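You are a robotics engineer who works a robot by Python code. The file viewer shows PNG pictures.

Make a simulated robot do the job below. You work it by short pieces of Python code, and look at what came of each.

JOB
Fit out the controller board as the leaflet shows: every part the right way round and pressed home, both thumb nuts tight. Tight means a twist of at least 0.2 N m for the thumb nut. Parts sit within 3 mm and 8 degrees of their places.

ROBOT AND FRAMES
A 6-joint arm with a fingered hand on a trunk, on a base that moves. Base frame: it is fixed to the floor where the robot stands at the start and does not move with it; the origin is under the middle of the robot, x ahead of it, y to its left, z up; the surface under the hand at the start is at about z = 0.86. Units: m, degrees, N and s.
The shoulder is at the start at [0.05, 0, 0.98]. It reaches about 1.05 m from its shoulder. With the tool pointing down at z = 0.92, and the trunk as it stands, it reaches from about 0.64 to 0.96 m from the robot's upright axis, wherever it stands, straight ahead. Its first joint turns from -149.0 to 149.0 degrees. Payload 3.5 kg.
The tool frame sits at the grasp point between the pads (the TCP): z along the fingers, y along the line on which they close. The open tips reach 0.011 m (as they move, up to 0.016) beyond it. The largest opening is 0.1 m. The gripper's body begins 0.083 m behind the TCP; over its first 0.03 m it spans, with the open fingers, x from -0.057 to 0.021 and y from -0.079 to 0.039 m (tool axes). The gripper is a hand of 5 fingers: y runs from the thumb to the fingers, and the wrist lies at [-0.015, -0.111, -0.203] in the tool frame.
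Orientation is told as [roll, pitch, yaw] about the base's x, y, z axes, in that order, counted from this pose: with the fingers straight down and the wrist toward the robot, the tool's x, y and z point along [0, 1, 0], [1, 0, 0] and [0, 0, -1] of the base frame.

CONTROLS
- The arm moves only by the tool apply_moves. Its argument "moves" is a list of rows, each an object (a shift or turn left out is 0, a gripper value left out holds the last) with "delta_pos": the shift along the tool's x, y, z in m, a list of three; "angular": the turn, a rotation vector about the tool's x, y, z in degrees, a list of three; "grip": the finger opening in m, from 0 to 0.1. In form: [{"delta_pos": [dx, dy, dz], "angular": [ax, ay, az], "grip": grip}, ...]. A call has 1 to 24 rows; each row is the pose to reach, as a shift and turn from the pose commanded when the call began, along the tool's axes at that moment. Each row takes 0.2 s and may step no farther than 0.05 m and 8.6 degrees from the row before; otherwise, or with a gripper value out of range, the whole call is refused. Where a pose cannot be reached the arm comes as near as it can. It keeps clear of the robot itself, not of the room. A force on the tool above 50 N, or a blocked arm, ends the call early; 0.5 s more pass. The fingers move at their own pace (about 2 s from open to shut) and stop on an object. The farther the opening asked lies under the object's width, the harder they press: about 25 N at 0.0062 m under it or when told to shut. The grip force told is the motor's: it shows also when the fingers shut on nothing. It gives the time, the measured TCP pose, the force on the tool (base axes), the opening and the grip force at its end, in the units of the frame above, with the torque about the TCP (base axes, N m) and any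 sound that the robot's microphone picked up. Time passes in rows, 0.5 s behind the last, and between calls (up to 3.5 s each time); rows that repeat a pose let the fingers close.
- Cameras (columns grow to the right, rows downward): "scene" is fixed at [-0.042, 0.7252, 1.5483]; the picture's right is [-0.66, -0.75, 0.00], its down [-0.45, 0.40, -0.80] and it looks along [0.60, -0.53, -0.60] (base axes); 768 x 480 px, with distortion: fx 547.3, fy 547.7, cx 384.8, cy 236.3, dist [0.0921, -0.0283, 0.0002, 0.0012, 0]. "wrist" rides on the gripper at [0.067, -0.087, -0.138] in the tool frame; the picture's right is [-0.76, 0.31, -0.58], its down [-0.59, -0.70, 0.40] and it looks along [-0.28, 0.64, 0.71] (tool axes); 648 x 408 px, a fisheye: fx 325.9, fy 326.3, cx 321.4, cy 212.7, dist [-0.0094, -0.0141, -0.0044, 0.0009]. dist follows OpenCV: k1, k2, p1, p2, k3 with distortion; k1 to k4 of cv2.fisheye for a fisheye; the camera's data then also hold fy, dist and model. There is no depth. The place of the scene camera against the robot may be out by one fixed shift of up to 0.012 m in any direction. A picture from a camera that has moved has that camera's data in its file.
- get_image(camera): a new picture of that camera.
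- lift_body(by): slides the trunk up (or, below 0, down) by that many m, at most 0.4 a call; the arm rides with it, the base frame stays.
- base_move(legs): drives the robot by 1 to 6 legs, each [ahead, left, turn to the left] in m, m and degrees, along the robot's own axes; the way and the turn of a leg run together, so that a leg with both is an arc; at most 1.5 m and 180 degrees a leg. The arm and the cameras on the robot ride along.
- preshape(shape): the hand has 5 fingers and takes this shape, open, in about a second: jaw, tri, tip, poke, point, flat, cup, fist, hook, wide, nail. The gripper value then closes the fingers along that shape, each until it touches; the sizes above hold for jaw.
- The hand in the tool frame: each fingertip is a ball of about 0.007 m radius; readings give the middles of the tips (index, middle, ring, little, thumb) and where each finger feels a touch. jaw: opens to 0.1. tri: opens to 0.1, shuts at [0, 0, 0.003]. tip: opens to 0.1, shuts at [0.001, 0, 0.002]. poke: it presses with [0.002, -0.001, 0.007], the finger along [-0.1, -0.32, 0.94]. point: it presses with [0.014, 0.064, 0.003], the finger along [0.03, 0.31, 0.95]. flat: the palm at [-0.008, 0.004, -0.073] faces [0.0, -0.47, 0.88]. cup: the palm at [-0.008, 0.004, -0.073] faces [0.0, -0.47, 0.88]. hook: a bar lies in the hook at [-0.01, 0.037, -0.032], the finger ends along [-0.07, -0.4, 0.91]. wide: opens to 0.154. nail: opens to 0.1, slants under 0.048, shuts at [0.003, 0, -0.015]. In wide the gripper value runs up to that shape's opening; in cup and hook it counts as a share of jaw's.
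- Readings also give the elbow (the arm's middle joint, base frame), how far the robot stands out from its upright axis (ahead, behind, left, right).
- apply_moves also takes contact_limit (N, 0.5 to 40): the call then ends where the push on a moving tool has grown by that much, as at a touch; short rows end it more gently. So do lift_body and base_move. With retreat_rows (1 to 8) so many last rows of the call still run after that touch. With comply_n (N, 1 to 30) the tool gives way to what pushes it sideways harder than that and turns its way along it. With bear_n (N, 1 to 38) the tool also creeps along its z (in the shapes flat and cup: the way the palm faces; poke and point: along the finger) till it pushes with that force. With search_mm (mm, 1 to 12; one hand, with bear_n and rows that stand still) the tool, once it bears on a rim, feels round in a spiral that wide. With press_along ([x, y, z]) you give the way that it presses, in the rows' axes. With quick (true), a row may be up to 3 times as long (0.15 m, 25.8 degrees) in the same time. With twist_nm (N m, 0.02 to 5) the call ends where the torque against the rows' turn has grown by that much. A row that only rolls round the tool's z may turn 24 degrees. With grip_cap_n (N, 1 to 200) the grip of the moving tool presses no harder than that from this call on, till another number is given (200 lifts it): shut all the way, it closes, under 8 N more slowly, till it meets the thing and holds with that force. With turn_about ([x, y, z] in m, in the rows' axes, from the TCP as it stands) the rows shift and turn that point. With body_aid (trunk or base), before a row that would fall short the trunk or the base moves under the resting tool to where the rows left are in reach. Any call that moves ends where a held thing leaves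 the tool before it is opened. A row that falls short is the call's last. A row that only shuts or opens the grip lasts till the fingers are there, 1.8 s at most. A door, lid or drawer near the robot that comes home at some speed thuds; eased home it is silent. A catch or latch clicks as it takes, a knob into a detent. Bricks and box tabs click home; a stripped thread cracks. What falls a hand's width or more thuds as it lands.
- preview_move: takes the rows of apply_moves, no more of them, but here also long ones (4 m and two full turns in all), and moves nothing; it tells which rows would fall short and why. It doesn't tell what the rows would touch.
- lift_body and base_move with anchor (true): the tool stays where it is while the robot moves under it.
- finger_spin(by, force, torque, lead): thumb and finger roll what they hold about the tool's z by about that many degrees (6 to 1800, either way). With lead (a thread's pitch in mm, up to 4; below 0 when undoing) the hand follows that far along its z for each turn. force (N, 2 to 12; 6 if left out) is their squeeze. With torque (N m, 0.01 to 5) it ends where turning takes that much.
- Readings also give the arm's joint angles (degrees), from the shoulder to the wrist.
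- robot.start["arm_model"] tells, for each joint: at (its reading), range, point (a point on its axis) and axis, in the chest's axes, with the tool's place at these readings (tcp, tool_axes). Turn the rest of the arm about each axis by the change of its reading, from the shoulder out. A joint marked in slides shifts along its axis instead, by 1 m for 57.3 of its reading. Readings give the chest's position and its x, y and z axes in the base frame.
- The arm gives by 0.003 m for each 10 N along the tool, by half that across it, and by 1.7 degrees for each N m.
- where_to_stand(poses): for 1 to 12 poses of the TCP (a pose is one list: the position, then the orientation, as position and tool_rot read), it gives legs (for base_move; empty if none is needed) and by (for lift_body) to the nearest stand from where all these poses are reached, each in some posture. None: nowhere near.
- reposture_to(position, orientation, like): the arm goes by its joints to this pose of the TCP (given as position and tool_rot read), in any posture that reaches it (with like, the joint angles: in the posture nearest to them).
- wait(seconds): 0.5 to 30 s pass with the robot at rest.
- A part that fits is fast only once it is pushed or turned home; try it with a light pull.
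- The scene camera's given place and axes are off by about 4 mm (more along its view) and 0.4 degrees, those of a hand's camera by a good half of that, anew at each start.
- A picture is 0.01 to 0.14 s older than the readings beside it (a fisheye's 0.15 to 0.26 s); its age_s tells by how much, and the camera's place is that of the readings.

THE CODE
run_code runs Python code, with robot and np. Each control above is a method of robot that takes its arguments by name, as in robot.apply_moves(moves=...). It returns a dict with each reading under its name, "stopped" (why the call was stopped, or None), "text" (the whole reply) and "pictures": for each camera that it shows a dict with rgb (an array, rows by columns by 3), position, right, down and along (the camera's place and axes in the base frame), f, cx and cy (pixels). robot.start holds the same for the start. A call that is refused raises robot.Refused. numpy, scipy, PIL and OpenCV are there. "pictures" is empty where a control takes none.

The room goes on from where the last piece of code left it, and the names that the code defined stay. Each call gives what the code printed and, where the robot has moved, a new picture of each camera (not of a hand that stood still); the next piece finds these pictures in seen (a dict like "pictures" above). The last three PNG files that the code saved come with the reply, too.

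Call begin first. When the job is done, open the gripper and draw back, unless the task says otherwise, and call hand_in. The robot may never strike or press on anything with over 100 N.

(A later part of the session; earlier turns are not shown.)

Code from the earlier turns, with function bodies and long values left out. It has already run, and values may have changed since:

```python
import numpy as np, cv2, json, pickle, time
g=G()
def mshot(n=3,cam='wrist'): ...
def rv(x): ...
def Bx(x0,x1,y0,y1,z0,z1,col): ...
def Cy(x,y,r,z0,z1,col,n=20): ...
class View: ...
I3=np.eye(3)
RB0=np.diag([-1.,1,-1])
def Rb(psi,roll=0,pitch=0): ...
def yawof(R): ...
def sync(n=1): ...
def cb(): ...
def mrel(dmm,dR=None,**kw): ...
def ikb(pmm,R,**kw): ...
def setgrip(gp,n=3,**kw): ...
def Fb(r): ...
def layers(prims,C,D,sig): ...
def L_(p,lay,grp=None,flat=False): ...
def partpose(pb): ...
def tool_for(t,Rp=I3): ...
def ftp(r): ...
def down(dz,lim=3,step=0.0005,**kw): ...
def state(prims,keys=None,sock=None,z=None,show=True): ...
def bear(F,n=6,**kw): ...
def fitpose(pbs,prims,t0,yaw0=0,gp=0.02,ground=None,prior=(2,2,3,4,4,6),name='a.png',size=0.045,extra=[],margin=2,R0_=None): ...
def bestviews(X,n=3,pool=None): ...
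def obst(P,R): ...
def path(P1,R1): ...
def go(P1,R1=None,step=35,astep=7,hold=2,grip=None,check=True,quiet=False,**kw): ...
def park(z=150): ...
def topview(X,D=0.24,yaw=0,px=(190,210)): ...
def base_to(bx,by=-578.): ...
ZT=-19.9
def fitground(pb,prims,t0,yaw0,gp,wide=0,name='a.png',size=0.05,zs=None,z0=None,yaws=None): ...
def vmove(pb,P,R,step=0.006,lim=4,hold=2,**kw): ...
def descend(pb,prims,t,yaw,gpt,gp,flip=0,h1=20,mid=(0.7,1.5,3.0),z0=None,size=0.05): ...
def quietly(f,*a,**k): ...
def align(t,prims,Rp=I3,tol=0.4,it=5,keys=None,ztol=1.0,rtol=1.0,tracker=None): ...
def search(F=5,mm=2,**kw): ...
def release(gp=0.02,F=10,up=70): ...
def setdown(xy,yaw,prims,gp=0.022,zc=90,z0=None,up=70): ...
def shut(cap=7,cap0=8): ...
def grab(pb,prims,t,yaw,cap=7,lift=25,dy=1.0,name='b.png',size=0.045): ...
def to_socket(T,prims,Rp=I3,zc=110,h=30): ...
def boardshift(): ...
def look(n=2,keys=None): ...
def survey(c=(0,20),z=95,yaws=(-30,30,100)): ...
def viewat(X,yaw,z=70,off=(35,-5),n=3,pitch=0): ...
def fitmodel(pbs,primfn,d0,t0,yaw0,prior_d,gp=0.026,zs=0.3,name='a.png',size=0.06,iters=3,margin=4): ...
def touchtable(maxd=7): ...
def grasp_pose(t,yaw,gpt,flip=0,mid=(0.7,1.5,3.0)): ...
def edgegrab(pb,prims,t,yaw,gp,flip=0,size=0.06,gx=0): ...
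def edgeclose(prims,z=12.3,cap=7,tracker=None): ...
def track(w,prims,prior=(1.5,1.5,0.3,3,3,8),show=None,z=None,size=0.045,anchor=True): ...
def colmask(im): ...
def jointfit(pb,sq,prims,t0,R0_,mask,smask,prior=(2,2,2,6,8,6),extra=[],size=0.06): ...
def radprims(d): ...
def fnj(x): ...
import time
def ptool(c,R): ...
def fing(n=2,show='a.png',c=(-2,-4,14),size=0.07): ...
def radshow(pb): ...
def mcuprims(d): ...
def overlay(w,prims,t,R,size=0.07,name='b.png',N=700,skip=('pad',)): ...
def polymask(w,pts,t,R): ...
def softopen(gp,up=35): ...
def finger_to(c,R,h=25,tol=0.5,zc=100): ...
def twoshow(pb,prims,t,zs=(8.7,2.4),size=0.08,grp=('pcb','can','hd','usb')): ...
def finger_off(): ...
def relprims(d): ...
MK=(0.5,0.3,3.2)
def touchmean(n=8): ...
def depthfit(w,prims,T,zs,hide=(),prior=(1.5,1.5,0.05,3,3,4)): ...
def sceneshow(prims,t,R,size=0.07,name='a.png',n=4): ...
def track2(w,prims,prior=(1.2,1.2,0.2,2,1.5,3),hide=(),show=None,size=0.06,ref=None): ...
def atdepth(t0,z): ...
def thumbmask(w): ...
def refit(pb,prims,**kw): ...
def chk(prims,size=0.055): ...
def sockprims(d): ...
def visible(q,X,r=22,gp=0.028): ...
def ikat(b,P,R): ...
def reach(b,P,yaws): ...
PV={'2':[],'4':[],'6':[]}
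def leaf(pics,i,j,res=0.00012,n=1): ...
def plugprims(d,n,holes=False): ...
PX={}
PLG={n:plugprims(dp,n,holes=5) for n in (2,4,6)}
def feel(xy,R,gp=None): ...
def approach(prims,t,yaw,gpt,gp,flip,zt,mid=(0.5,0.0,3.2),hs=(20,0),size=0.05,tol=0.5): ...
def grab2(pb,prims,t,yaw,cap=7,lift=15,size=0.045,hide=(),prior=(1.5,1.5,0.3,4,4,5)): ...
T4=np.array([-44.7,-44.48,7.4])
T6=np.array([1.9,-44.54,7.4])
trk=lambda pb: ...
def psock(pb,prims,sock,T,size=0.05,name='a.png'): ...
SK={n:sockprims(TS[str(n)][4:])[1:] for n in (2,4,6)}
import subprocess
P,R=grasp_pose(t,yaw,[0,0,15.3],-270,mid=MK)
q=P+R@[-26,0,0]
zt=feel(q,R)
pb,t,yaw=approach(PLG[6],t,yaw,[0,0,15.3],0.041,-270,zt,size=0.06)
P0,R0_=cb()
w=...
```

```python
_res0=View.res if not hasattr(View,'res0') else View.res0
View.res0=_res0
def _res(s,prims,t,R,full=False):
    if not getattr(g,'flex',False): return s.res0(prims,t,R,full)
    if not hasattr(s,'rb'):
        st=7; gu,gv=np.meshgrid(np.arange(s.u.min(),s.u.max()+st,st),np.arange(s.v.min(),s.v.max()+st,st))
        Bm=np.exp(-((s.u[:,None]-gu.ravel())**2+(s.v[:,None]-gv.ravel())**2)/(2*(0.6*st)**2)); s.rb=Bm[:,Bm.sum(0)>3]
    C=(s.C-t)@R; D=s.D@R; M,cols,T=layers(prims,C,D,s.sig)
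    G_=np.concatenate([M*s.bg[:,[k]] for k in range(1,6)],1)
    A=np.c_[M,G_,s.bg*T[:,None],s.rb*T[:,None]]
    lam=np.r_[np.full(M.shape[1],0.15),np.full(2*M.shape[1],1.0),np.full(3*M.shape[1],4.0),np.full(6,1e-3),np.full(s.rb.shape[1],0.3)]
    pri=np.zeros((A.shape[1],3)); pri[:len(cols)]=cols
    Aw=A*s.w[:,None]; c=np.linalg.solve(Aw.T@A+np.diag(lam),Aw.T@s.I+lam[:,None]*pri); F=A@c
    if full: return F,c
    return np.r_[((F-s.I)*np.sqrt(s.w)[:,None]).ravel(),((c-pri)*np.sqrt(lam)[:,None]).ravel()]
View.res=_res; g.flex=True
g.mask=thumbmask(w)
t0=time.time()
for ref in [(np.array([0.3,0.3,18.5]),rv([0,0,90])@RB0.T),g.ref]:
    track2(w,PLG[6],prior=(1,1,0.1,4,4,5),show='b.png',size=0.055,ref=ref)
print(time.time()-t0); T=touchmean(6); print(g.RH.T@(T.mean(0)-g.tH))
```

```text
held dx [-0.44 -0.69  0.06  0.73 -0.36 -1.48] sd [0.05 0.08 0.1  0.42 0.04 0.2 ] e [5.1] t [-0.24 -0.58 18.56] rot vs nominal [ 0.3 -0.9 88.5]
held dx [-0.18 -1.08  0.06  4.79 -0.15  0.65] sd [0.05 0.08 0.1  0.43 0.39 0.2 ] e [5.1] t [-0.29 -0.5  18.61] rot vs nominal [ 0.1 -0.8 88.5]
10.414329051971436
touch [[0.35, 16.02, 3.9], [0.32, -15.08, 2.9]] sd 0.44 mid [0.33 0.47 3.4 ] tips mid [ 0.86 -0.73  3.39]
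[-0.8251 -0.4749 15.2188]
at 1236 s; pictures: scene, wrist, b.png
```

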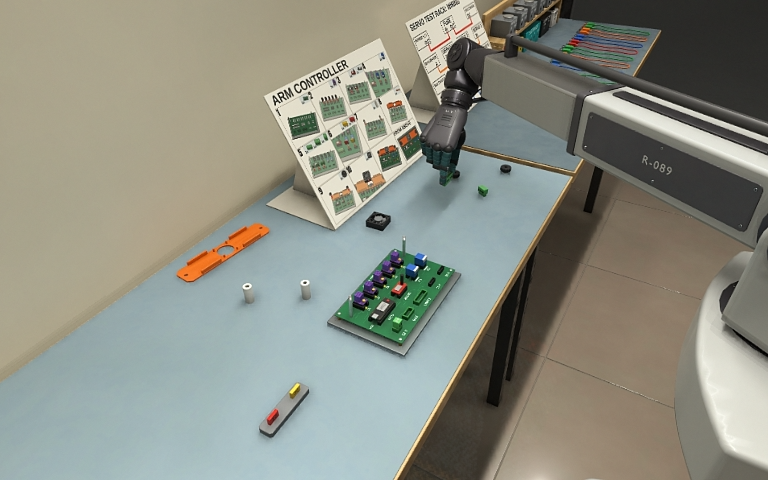

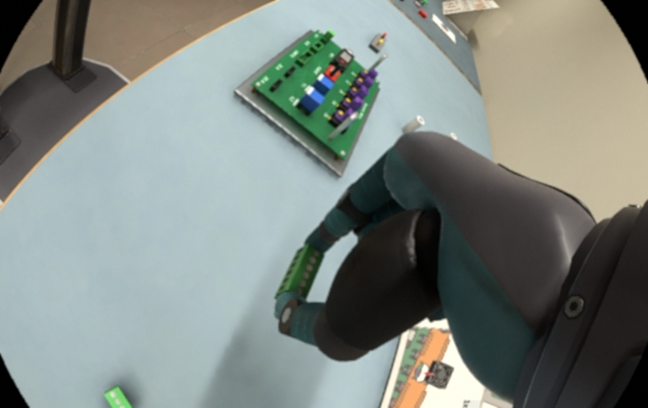

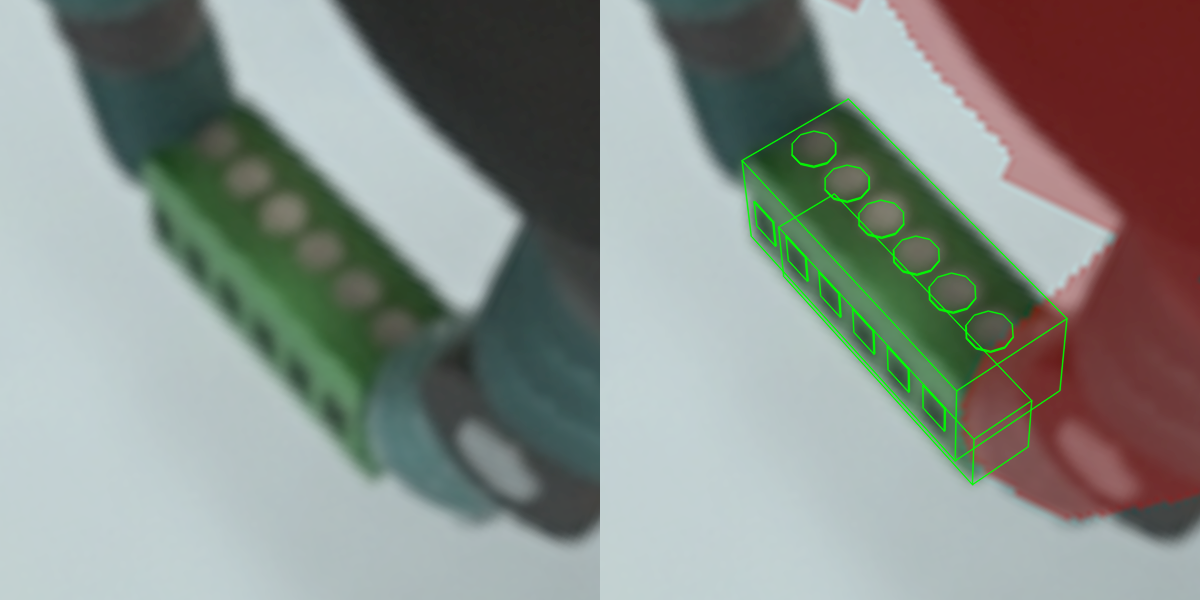

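```python
def plug2(d,n,holes=False):
    eL,W,h0,h1,et,tw,sy,sr,sh,hz,hw,hh=d; L=n*2.54+eL; Lt=n*2.54+et
    P=[L_(Bx(-Lt,Lt,-tw,tw,0,h0,(70,140,70)),0,'tongue'),L_(Bx(-L,L,-W,W,h0,h1,(110,200,110)),1,'body')]
    for k in range(n):
        x=(k-(n-1)/2)*5.08; P.append(L_(Cy(x,sy,sr,h1+sh-0.2,h1+sh,(240,240,230),n=10),2,'screw',True))
        if holes: P.append(L_(Bx(x-hw,x+hw,-W-0.1,-W,hz-hh,hz+hh,(20,30,20)),2,'hole',True))
    return P
d1=np.array([0.42,5.98,7.95,19.25,-0.3,3.3,0,1.9,0.5,13,1.5,1.8])
x6=fitmodel(PV['6'],lambda d:plug2(d,6),d1,PX['6'][:3],PX['6'][3],[.5,.5,1,1,.5,.5,0.02,.4,1,.01,.01,.01],gp=0.028,size=0.055,name='a.png',iters=2)
x4=fitmodel(PV['4'][2:],lambda d:plug2(d,4,True),x6[4:],PX['4'][:3],PX['4'][3],[.1,.1,.2,.2,.1,.1,0.02,.1,0.2,2,.5,.5],gp=0.028,size=0.05,name='b.png',iters=3)
```

```text
pose [404.61 143.34 -20.31 162.  ] dims [ 0.28  5.88  6.87 18.96 -0.43  3.33  0.01  1.98  1.03 13.    1.5   1.8 ] sd [0.05 0.04 0.31 0.23 0.15 0.15 0.02 0.02 0.09 0.01 0.01 0.01] [2.9 2.8 2.8]
pose [ 405.33   -3.56  -19.7  -119.55] dims [ 0.29  5.82  6.88 19.04 -0.47  3.32 -0.    1.97  0.88 11.44  1.56  2.28] sd [0.04 0.05 0.18 0.15 0.09 0.09 0.02 0.03 0.09 0.24 0.14 0.25] [2.9 3.2]
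at 1236 s; pictures: a.png, b.png
```

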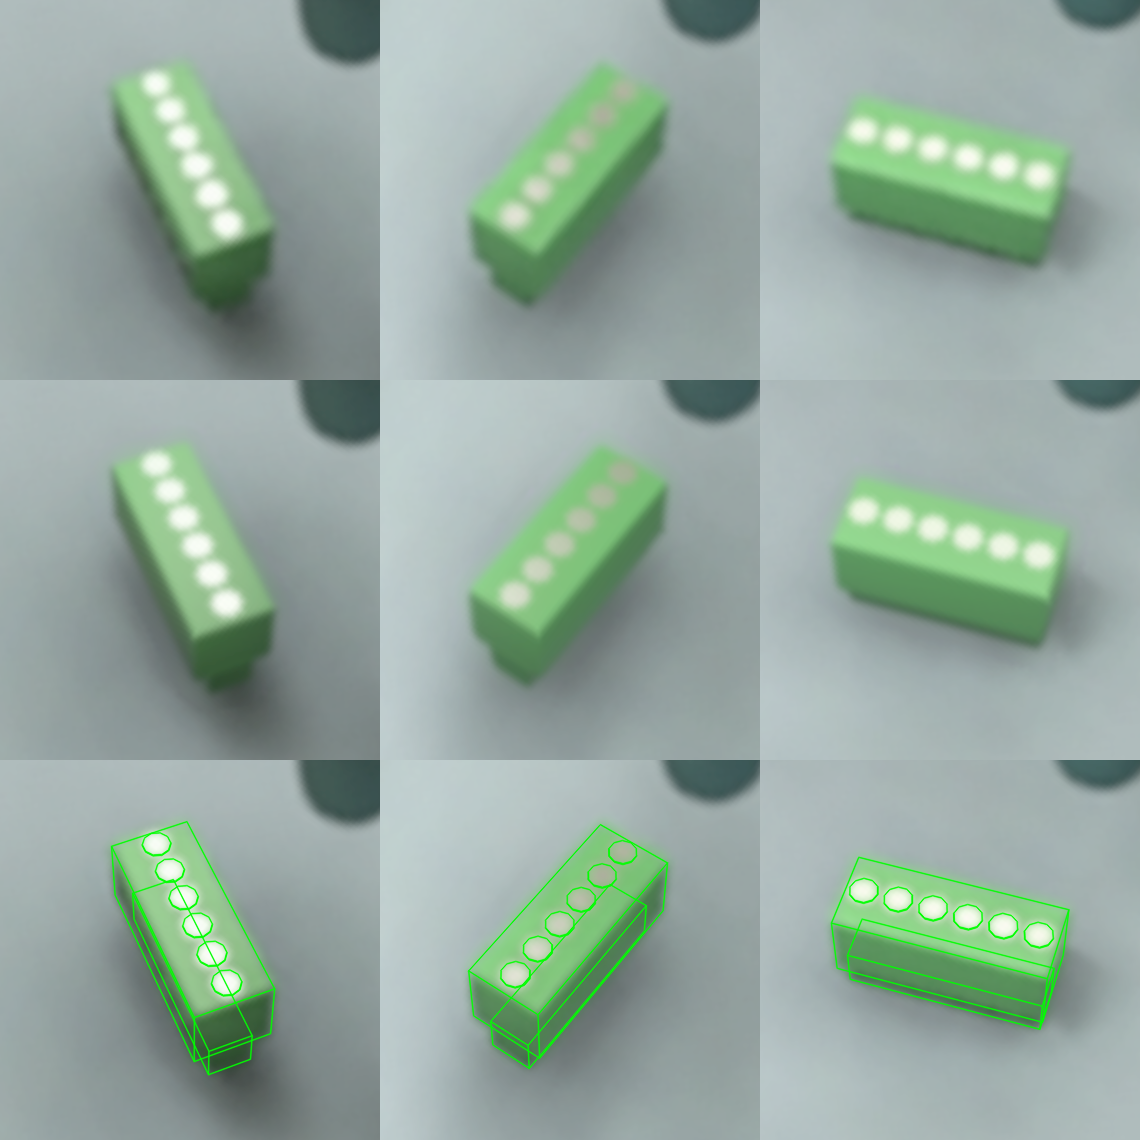

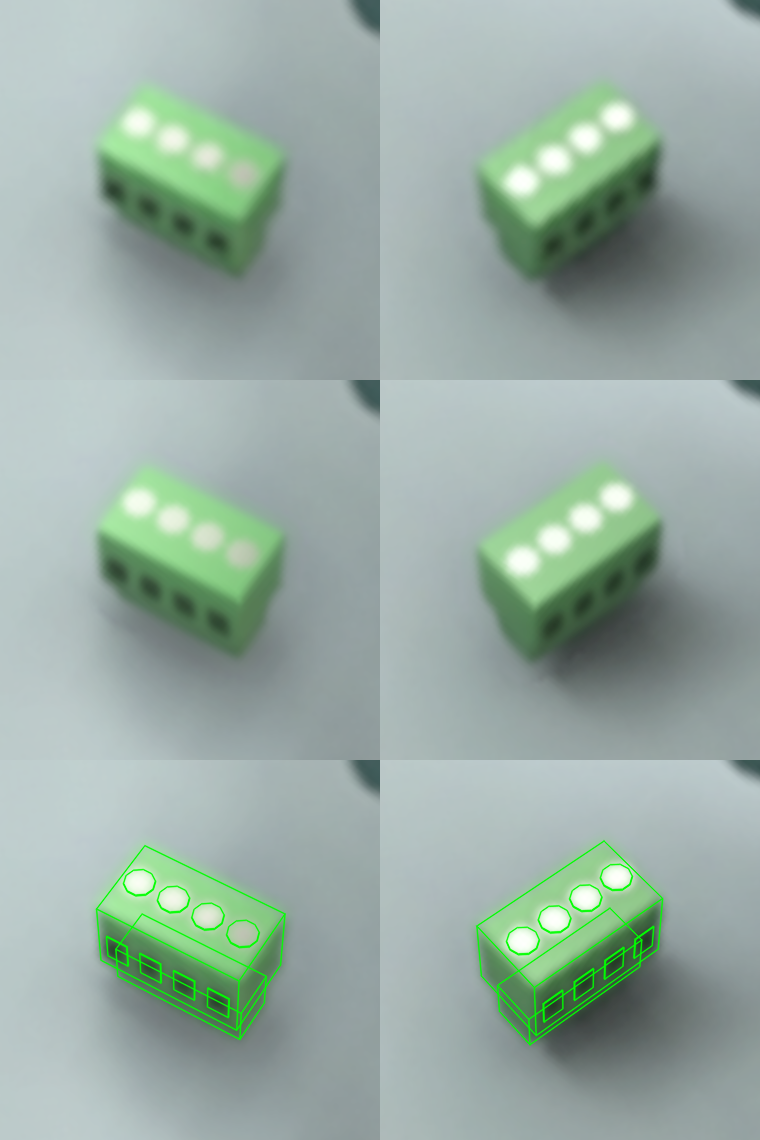

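```python
dp2=x4[4:].copy(); PLG={n:plug2(dp2,n,True) for n in (2,4,6)}
w=mshot(3); track2(w,PLG[6],prior=(1,1,0.1,3,3,4),ref=(np.array([0,0,18.5]),g.RH.copy())); print(g.RH.T@(T.mean(0)-g.tH)); g.ref=(g.tH.copy(),g.RH.copy())
print(ikb(*tool_for(T6)))
to_socket(T6,PLG[6],zc=100,h=22)
trk=lambda pb:track2(pb,PLG[6],prior=(1.0,1.0,0.05,0.7,0.5,2))
pb=look(3); print(pb['ok'],ftp(g.r)); trk(pb); print(partpose(pb)[0])
P,R=tool_for(T6+[0,0,6],I3); r=vmove(pb,P,R,step=0.004); print(r['stopped'],ftp(r))
pb=align(T6+[0,0,2.2],PLG[6],tol=0.3,it=6,tracker=trk,rtol=0.8)
psock(pb,PLG[6],SK[6],T6,size=0.06); print(ftp(g.r))
```

```text
held dx [ 0.47 -0.41  0.06 -1.45  0.08  2.52] sd [0.05 0.08 0.1  0.42 0.03 0.2 ] e [4.2] t [ 0.48 -0.04 18.56] rot vs nominal [-1.   0.4 91. ]
[-0.7396  0.2364 15.1488]
{'yaw': -12.6, 'el': -9.5, 'L': 0.519, 'bend': 90.4, 'ok': True}
at [  0.9 -44.8  46.7] yaw 91.1 F [-0.4, 0.5, -0.2] gf 8.4
True t=1240.2 idx [ 1.4 20.2  3.9] th [  0.2 -20.9   3.5] gf 8.4 touch [[0.4, 15.9, 4.5], [-0.1, -15.0, 2.3]] F [-0.4, 0.5, -0.2]
held dx [-0.55  0.08 -0.   -0.45  0.67 -1.32] sd [0.05 0.08 0.05 0.47 0.13 0.3 ] e [3.3] t [ 0.11  0.16 18.56] rot vs nominal [-0.8  1.3 89.7]
[  2.2341 -44.3042  28.4934]
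None t=1241.6 idx [ 1.4 20.2  3.9] th [  0.2 -20.9   3.5] gf 7.7 touch [[1.1, 16.0, 4.2], [-0.4, -14.8, 3.7]] F [0.1, -0.9, -0.4]
 part err [ 0.15 -0.05 -2.94] [ 0.2  0.  -0.3] | in hand [ 0.3  0.2 18.6] [-0.6  1.7 89.4]
 part err [-0.22  0.22 -0.03] [ 0.1  0.  -0.3] | in hand [ 0.2  0.2 18.6] [-0.7  1.6 89.4]
t=1242.6 idx [ 1.4 20.2  3.9] th [  0.2 -20.9   3.5] gf 7.8 touch [[1.2, 16.5, 3.8], [0.6, -14.8, 3.1]] F [1.4, -0.4, -0.7]
at 1243 s; pictures: scene, wrist, a.png
```

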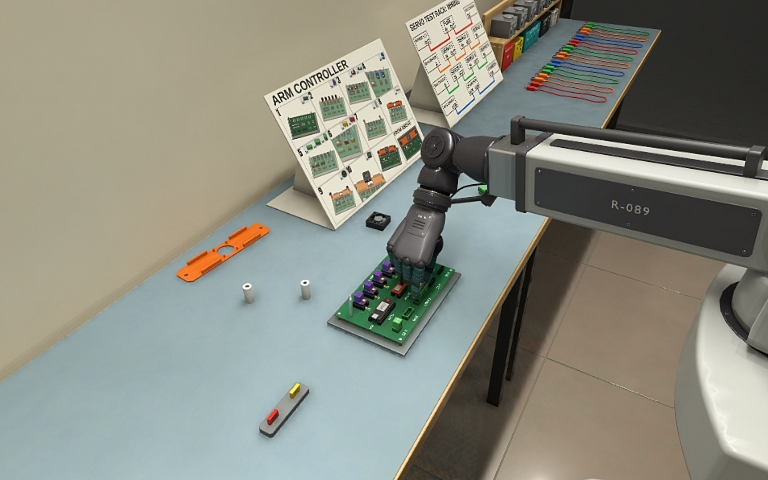

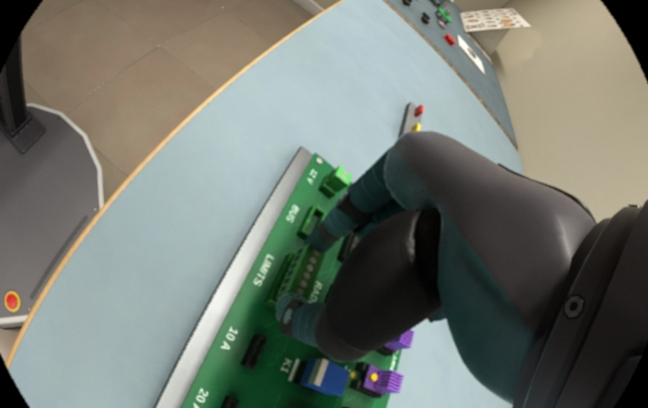

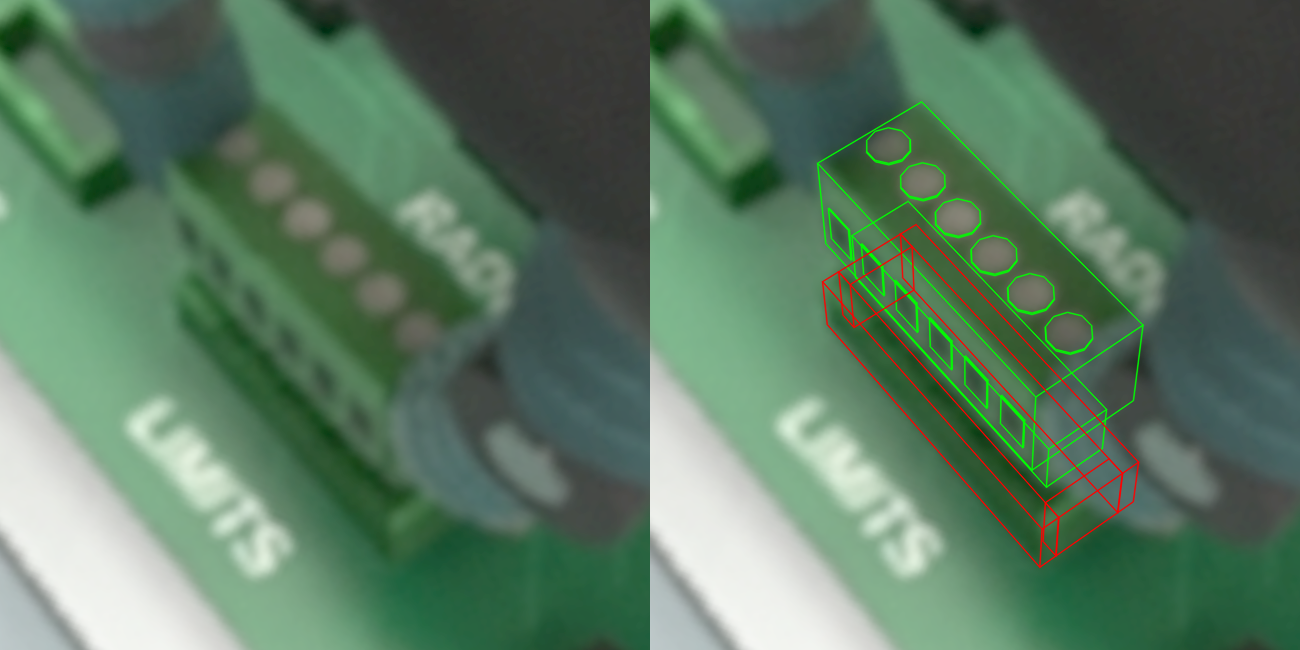

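```python
r=down(8,lim=2.5,step=0.0005); pb=look(2); print('rigid',partpose(pb)[0].round(2)); 
r=setgrip(0.0,2,grip_cap_n=10)
r=bear(5,8); pb=look(2); print('rigid',partpose(pb)[0].round(2),Fb(r).round(1))
pb=chk(PLG[6]); psock(pb,PLG[6],SK[6],T6,size=0.06)
```

```text
t=1246.0 idx [ 1.4 20.2  3.9] th [  0.2 -20.9   3.5] gf 8.1 touch [[0.8, 16.3, 3.3], [0.3, -15.3, 2.8]] F [1.2, -0.4, 1.3] Fb [0.8 1.  1.3] []
rigid [  1.9  -44.18   2.14]
bear 5 t=1248.3 idx [ 0.7 21.4  3.2] th [  0.2 -20.9   3.5] gf 9.8 touch [[1.0, 15.9, 3.6], [0.5, -15.3, 3.7]] F [0.2, 1.1, 4.7] mean [0.44, -0.14, 4.26] | ['heard: snap']
rigid [  1.76 -44.73   1.39] [-1.   0.5  4.7]
part [  1.19 -45.02   1.54] [-2.7  1.2  1.6] in hand [ 0.5  0.8 18.4] True
at 1248 s; pictures: scene, wrist, a.png
```

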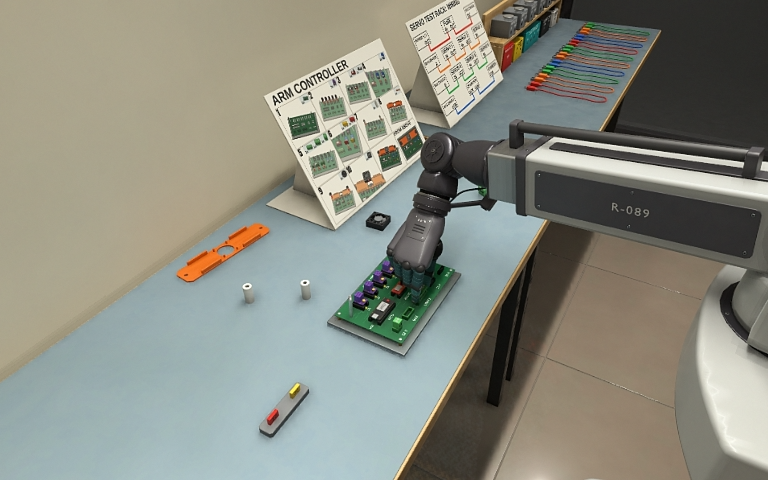

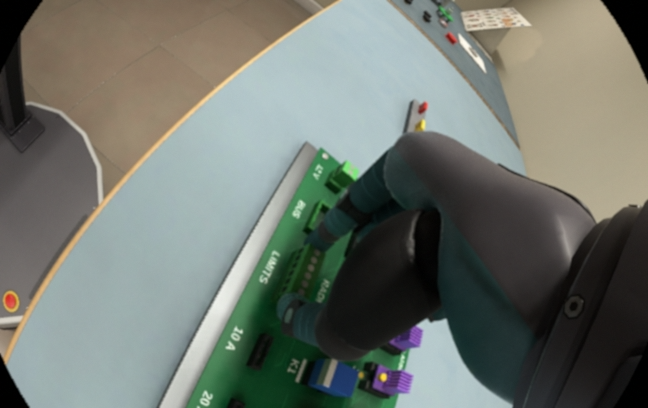

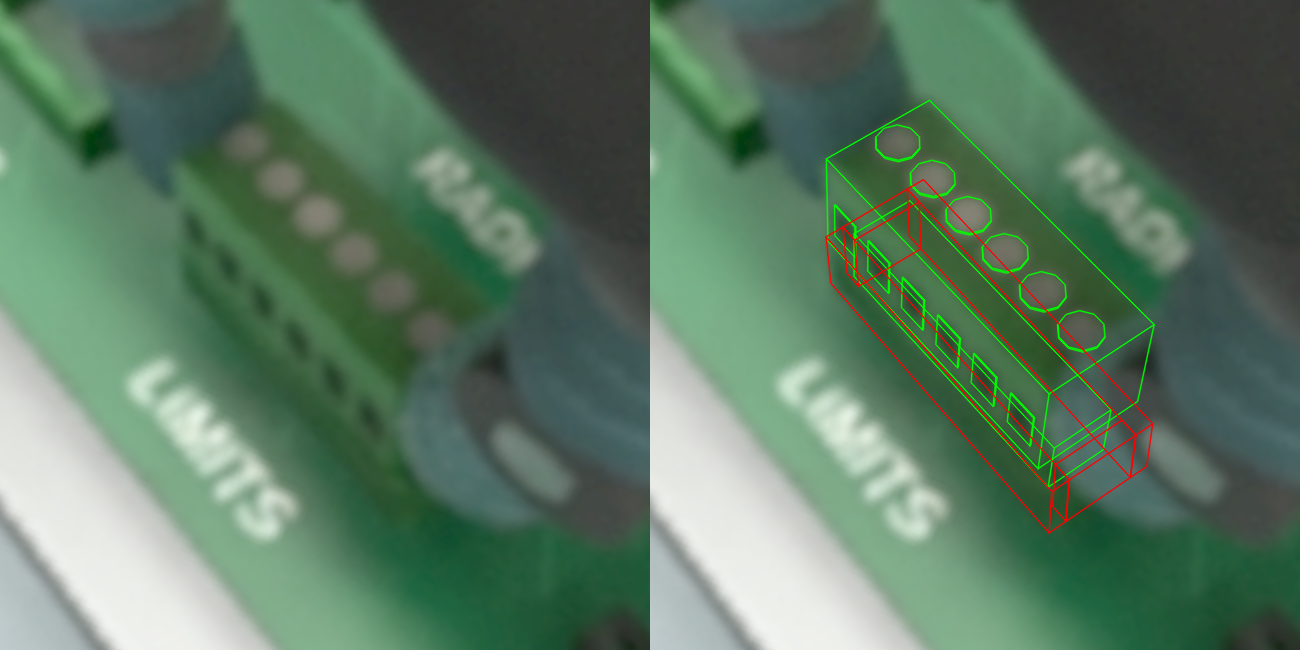

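```python
r=bear(9,5); r=mrel([0,0,2.5],quiet=True,hold=1)
softopen(0.039,up=45); sync(1)
P0,R0_=cb(); go([P0[0],P0[1],100],R0_,quiet=True,hold=0,check=False)
go([200,60,100],Rb(0),quiet=True,hold=0); go([380,20,90],Rb(-90),quiet=True,hold=0,grip=0.022)
t=np.array([405.3,-3.6,ZT]); yaw=-119.5
P,R=grasp_pose(t,yaw,[0,0,15.0],0,mid=MK); print(yawof(R),ikb(P,R))
q=P+R@[-34,0,0]; go([q[0],q[1],60],R,quiet=True,hold=0)
zt=feel(q,R)
go([q[0],q[1],40],R,quiet=True,hold=0); go([P[0],P[1],40],R,quiet=True)
pb=look(3); g.flex=False; t,yaw=fitground(pb,PLG[4],t,yaw,0.022,wide=4,z0=zt,zs=0.1,name=None); g.flex=True
pb,t,yaw=approach(PLG[4],t,yaw,[0,0,15.0],0.022,0,zt,size=0.05)
```

```text
bear 9 t=1249.6 idx [-0.4 20.4  3.9] th [  0.2 -20.9   3.5] gf 10.5 touch [[0.3, 15.4, 4.1], [0.1, -16.5, 2.4]] F [0.2, -1.5, 7.7] mean [0.39, -0.43, 7.49] | []
t=1259.1 idx [-0.2 26.3  3.9] th [  0.1 -27.    3.2] gf 0.0 touch None F [-0.2, 0.1, 0.3]
None
-119.5 {'yaw': -28.5, 'el': -9.9, 'L': 0.649, 'bend': 82.7, 'ok': True}
stopped: stopped in row 12: the force on the tool changed by as much as was asked; the commanded po
t=1275.1 idx [ 2.  17.8  4.1] th [  0.2 -18.4   2.4] gf 0.0 touch None F [0.5, 0.3, -0.1] Fb [-0.1  0.6 -0.1] []
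bear 1.5 t=1276.0 idx [ 2.  17.8  4.1] th [ -0.4 -18.9   3. ] gf 0.0 touch [None, [4.4, -20.9, 12.2]] F [0.9, -0.7, 3.3] mean [-0.23, 0.1, 1.92] | []
table at -20.4 [[0.0044, -0.0209, 0.0122]]
ground pose [403.96  -6.31 -20.34] yaw -116.9 sd [0.06 0.08 0.1  0.57] [7.7] reading
ground pose [403.77  -6.38 -20.39] yaw -118.9 sd [0.07 0.07 0.1  0.56] [3.5] reading
ground pose [403.66  -4.64 -20.4 ] yaw -120.5 sd [0.05 0.07 0.1  0.4 ] [3.] reading
ground pose [403.48  -5.72 -20.4 ] yaw -119.3 sd [0.07 0.08 0.1  0.45] [3.6] reading
ground pose [404.26  -6.49 -20.4 ] yaw -119.7 sd [0.07 0.08 0.1  0.45] [3.4] reading
ground pose [404.48  -5.6  -20.39] yaw -119.5 sd [0.07 0.08 0.1  0.48] [3.6] reading
ground pose [404.48  -5.6  -20.39] yaw -119.5 sd [0.07 0.08 0.1  0.48] [3.6] reading
left to go (tool axes) [-0.29  0.41  0.48] [-0.1 -0.2  0.9] t=1284.2 idx [ 2.  17.8  4.1] th [ -0.1 -19.6   3.6] gf 0.1 touch None F [0.6, 0.0, 0.8]
at 1284 s; pictures: scene, wrist, a.png
```

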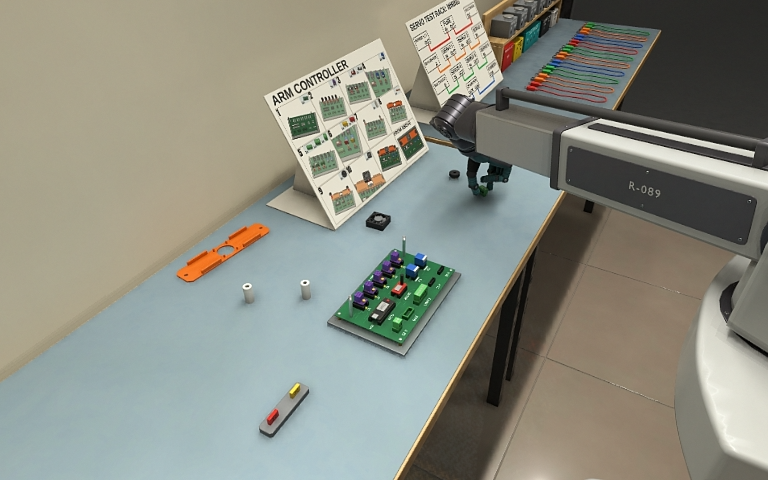

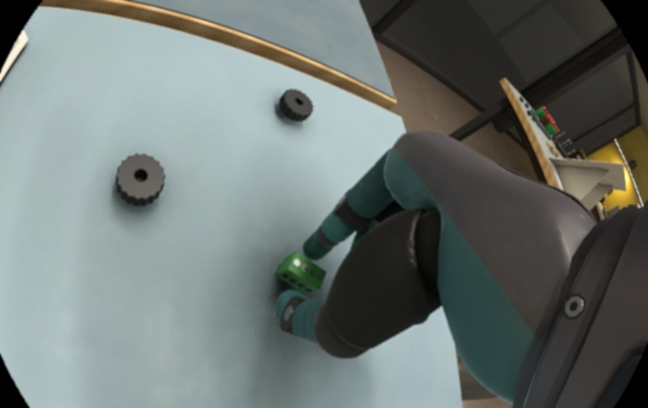

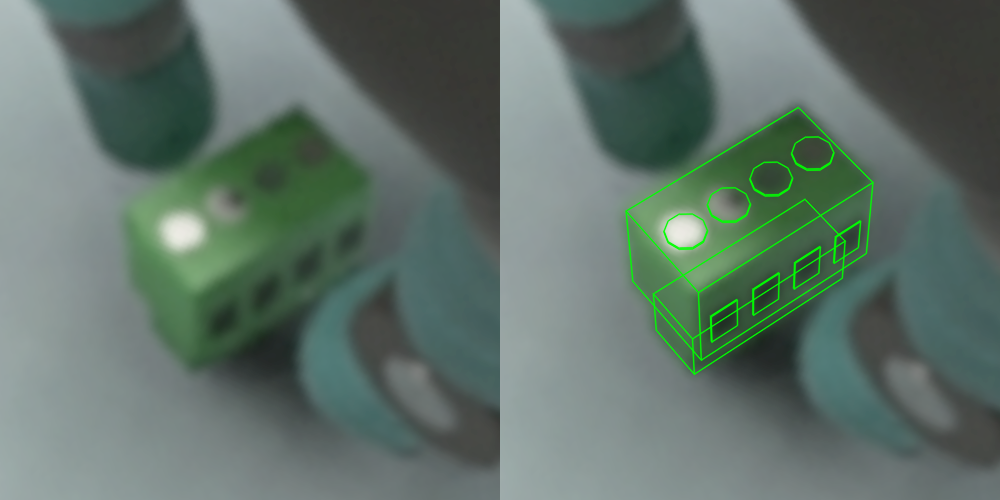

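```python
w,T=grab2(pb,PLG[4],t,yaw,size=0.05,cap=8,prior=(1.5,1.5,0.2,6,4,7))
```

```text
tH at table [ 0.2   0.74 18.68] [-1.2 -0.  -0.9]
t=1286.1 idx [ 1.  11.4  2.6] th [  0.3 -10.2   3.3] gf 8.0 touch [[1.4, 7.6, 3.0], [-0.8, -3.3, 2.9]] F [-0.6, 0.4, 0.1]
t=1287.0 idx [ 1.  11.4  2.6] th [  0.3 -10.2   3.3] gf 7.6 touch [[0.9, 8.0, 2.9], [0.4, -4.6, 2.8]] F [0.5, 0.2, 0.5]
t=1288.4 idx [ 1.  11.4  2.6] th [  0.3 -10.2   3.3] gf 8.2 touch [[0.5, 8.3, 3.1], [-0.8, -4.2, 2.9]] F [0.7, -0.4, 0.1] None
touch [[1.35, 7.95, 2.93], [-0.12, -3.98, 3.23]] sd 0.31 mid [0.62 1.98 3.08] tips mid [0.65 0.6  2.95]
held dx [-0.21  0.5  -0.06  1.77 -0.37 -1.11] sd [0.1  0.14 0.19 0.64 0.44 0.41] e [4.7] t [-0.12  2.01 18.6 ] rot vs nominal [ 0.5 -0.4 -2.1]
pinch in part [-0.63 -0.15 15.52]
at 1291 s; pictures: scene, wrist, b.png
```

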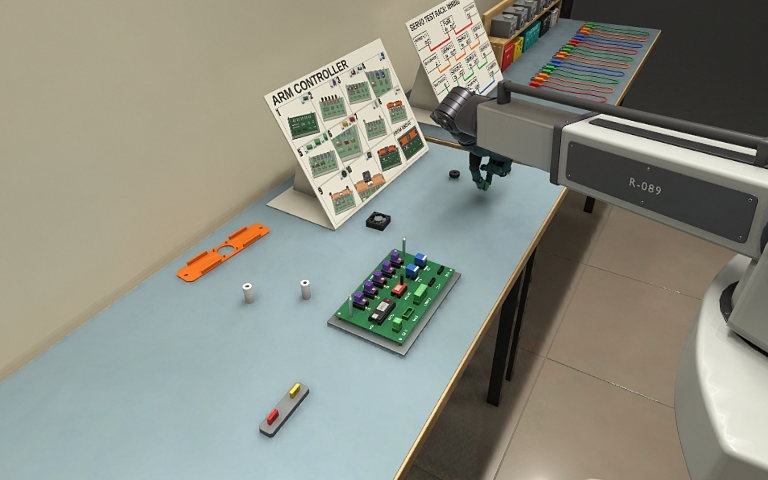

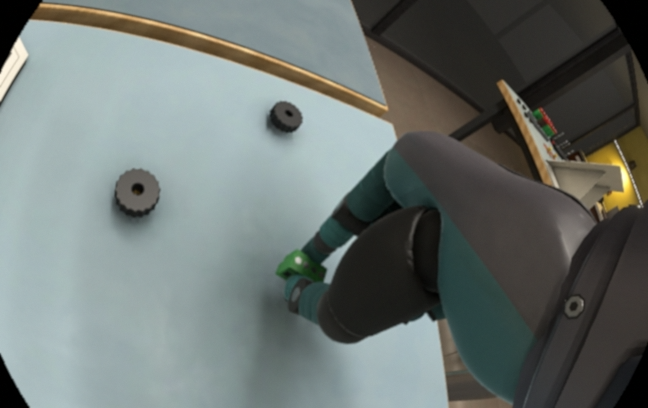

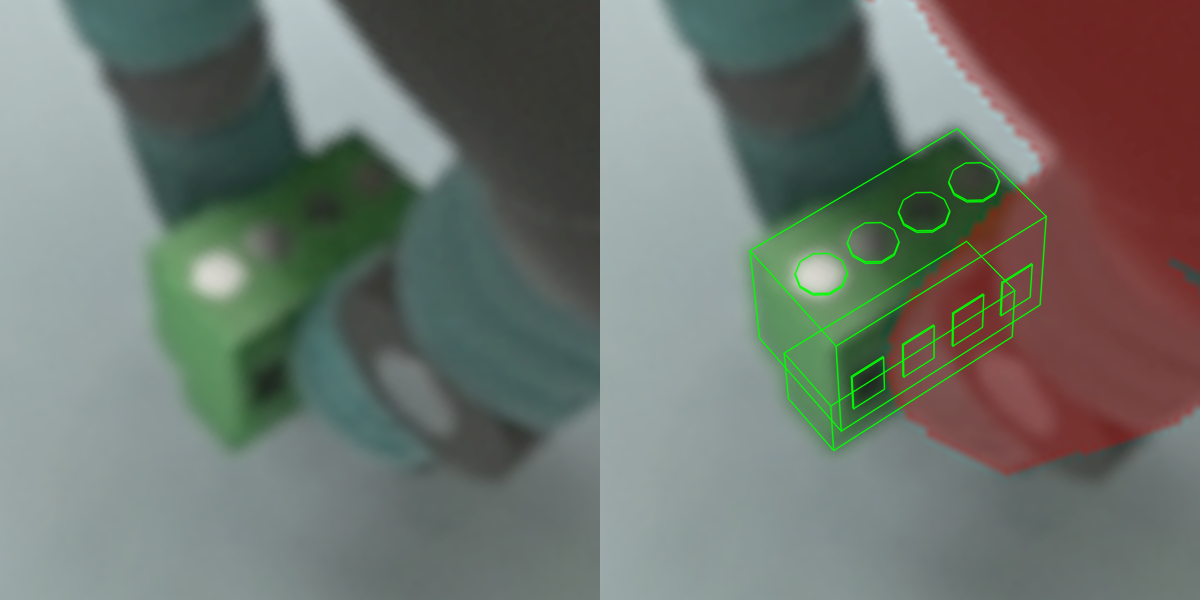

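```python
P0,R0_=cb(); go([P0[0],P0[1],120],R0_,quiet=True,hold=0,check=False)
go([360,-20,120],Rb(0,pitch=1),quiet=True,hold=1)
base_to(-405,-578); print(ftp(g.r))
pb=look(2); print(pb['ok']); pb=look(1); pb=look(1); pb=look(1)
print(ikb(*tool_for(T4)))
to_socket(T4,PLG[4],zc=100,h=25)
trk=lambda pb:track2(pb,PLG[4],prior=(1.0,1.0,0.05,1.0,0.7,3))
pb=look(3); print(pb['ok'],ftp(g.r)); trk(pb); print(partpose(pb)[0])
P,R=tool_for(T4+[0,0,6],I3); r=vmove(pb,P,R,step=0.004); print(r['stopped'],ftp(r))
pb=align(T4+[0,0,2.2],PLG[4],tol=0.3,it=6,tracker=trk,rtol=0.8)
psock(pb,PLG[4],SK[4],T4,size=0.055); print(ftp(g.r))
```

```text
base [-408. -578.] [-0.1878, 0.4354, 19.0] tool [-44.6 -19.8 118.8]
t=1299.2 idx [ 2.1 11.5  2.7] th [ 1.6 -9.1  1.9] gf 8.0 touch [[1.8, 8.3, 2.3], [0.7, -4.0, 3.0]] F [-0.4, 0.2, -0.7]
True
{'yaw': -45.8, 'el': -9.5, 'L': 0.535, 'bend': 55.9, 'ok': True}
at [-45.9 -47.1  50. ] yaw -2.0 F [-0.2, -0.1, 0.1] gf 8.2
True t=1302.1 idx [ 2.1 11.5  2.7] th [ 1.6 -9.1  1.9] gf 8.2 touch [[2.6, 8.0, 3.1], [0.8, -4.3, 2.6]] F [-0.2, -0.1, 0.1]
held dx [ 0.87  0.12 -0.   -0.06 -0.82  0.78] sd [0.05 0.07 0.05 0.61 0.47 0.44] e [4.7] t [ 0.53  2.14 18.59] rot vs nominal [ 0.5 -1.2 -1.3]
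[-43.4681 -44.7975  31.2917]
None t=1303.8 idx [ 2.1 11.5  2.7] th [ 1.6 -9.1  1.9] gf 7.9 touch [[1.8, 7.4, 2.9], [1.0, -4.4, 3.0]] F [-0.2, 0.5, -0.4]
 part err [ 0.01 -0.3  -3.42] [-0.1 -0.1  0.2] | in hand [ 0.5  2.1 18.6] [ 0.5 -1.3 -1.2]
 part err [-0.49  0.11 -0.38] [-0.1 -0.1  0.2] | in hand [ 0.5  2.1 18.6] [ 0.5 -1.2 -1.2]
 part err [-0.47  0.08 -0.43] [-0.2 -0.   0.2] | in hand [ 0.5  2.2 18.6] [ 0.5 -1.3 -1.2]
 part err [ 0.49 -1.11  0.4 ] [ 0.9 -0.6  7.9] | in hand [ 0.8  3.4 18.6] [ 1.4 -0.8  6.5]
 part err [-0.03  0.04  0.79] [ 0.2  0.8 -4.8] | in hand [-0.   3.  18.6] [ 2.  -1.4  1.8]
 part err [ 0.7   0.13 -1.3 ] [ 0.   0.1 -0.1] | in hand [-0.1  3.  18.6] [ 1.8 -1.5  1.6]
 part err [-0.51 -0.38  0.29] [-1.   0.4 -5. ] | in hand [-0.4  2.7 18.6] [ 0.8 -1.7 -3.2]
t=1311.2 idx [ 1.  12.3  2.4] th [ 0.2 -9.   3. ] gf 8.7 touch [[0.5, 7.7, 3.3], [-0.7, -4.3, 3.3]] F [-0.1, 0.7, 0.1]
at 1311 s; pictures: scene, wrist, a.png
```

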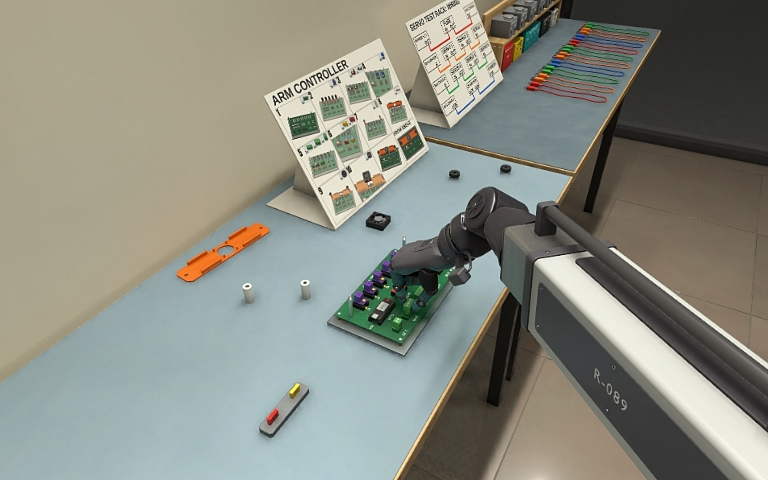

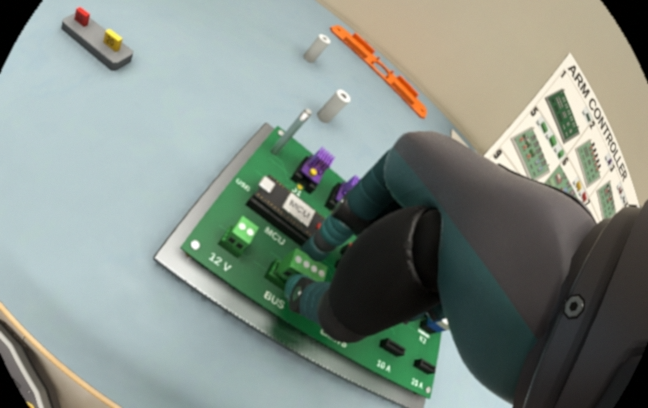

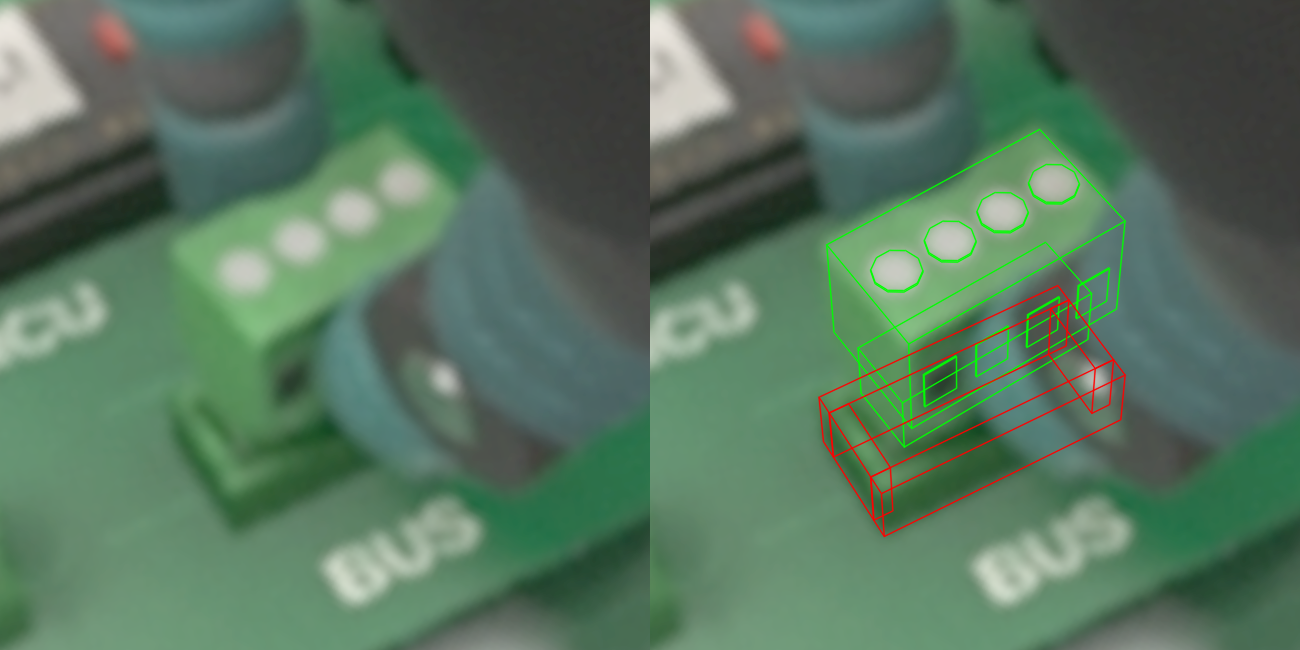

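```python
g.ref=(g.tH.copy(),g.RH.copy())
pb=align(T4+[0,0,1.8],PLG[4],tol=0.4,it=6,tracker=trk,rtol=1.5)
r=down(8,lim=2.5,step=0.0005); pb=look(2); print('rigid',partpose(pb)[0].round(2)); pb=chk(PLG[4]); psock(pb,PLG[4],SK[4],T4,size=0.055)
```

```text
part err [-0.78 -0.33 -0.12] [-0.8  1.1 -4.6] | in hand [-0.7  2.7 18.6] [ 1.  -2.5 -2.8]
 part err [-0.23  0.38  0.16] [-0.2  0.2  0. ] | in hand [-0.7  2.7 18.6] [ 0.8 -2.5 -2.9]
stopped: stopped in row 8: the force on the tool changed by as much as was asked; the commanded pos
t=1314.5 idx [ 1.  12.3  2.4] th [ 0.2 -9.   3. ] gf 8.2 touch [[0.9, 9.5, 3.4], [0.8, -2.9, 2.8]] F [1.4, 0.0, 0.8] Fb [0.5 1.3 0.8] []
rigid [-44.69 -45.19   6.86]
part [-44.27 -44.95   7.24] [ 0.4 -2.4 -1.2] in hand [-1.1  3.  18.2] True
at 1315 s; pictures: scene, wrist, a.png
```

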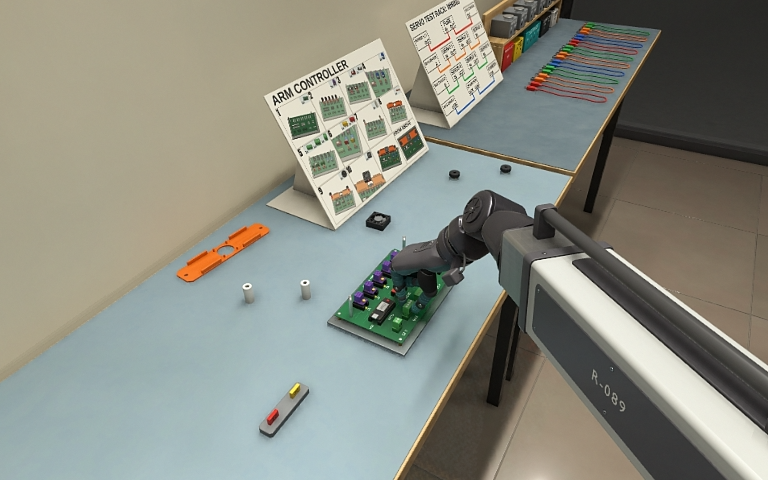

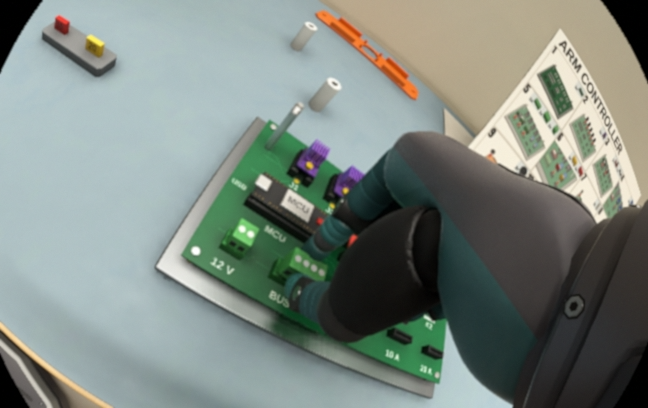

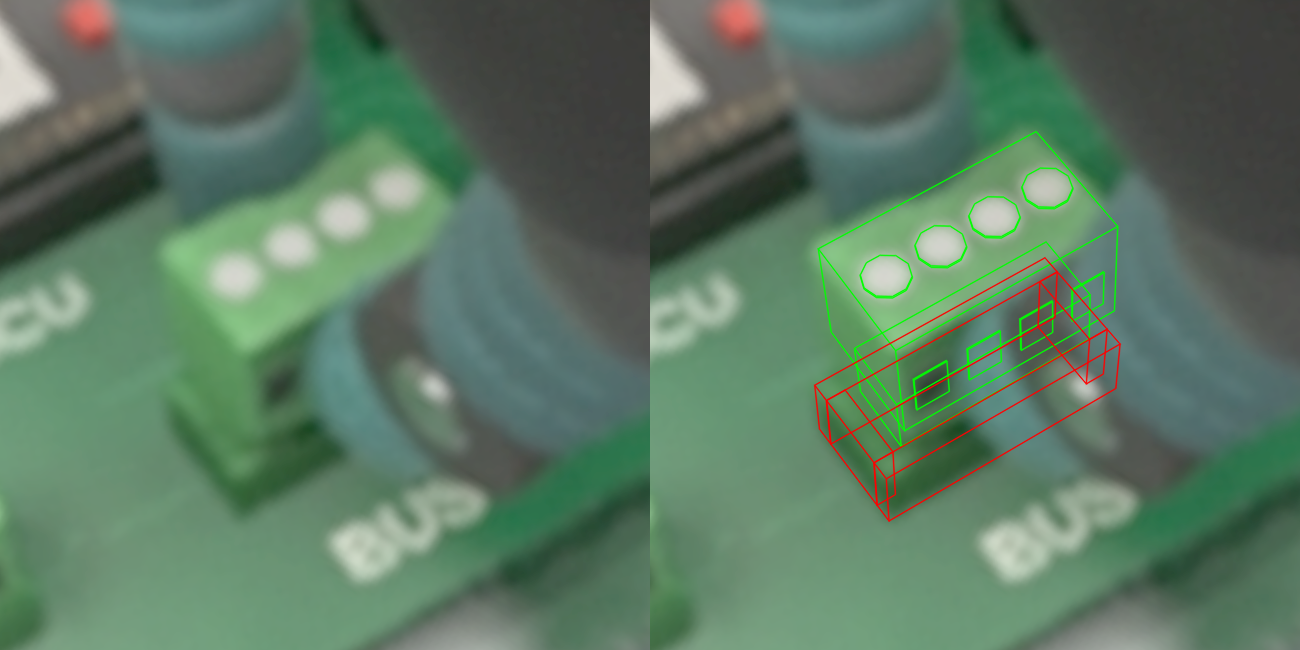

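```python
r=mrel([-0.4,0.7,0],hold=3,quiet=True); print(ftp(r))
r=bear(5,8); pb=chk(PLG[4]); psock(pb,PLG[4],SK[4],T4,size=0.055)
```

```text
t=1315.4 idx [ 1.  12.3  2.4] th [ 0.2 -9.   3. ] gf 8.4 touch [[1.1, 9.0, 2.9], [1.8, -3.2, 3.1]] F [0.9, -0.7, 0.7]
bear 5 t=1317.2 idx [ 1.  12.3  2.4] th [ 1.2 -9.7  3.2] gf 7.6 touch [[0.9, 8.7, 2.8], [2.1, -3.4, 4.0]] F [1.5, -1.4, 5.0] mean [0.95, -1.49, 4.06] | []
part [-44.27 -44.78   7.12] [ 0.5 -3.2 -1.8] in hand [-1.2  2.8 17.3] True
at 1317 s; pictures: scene, wrist, a.png
```

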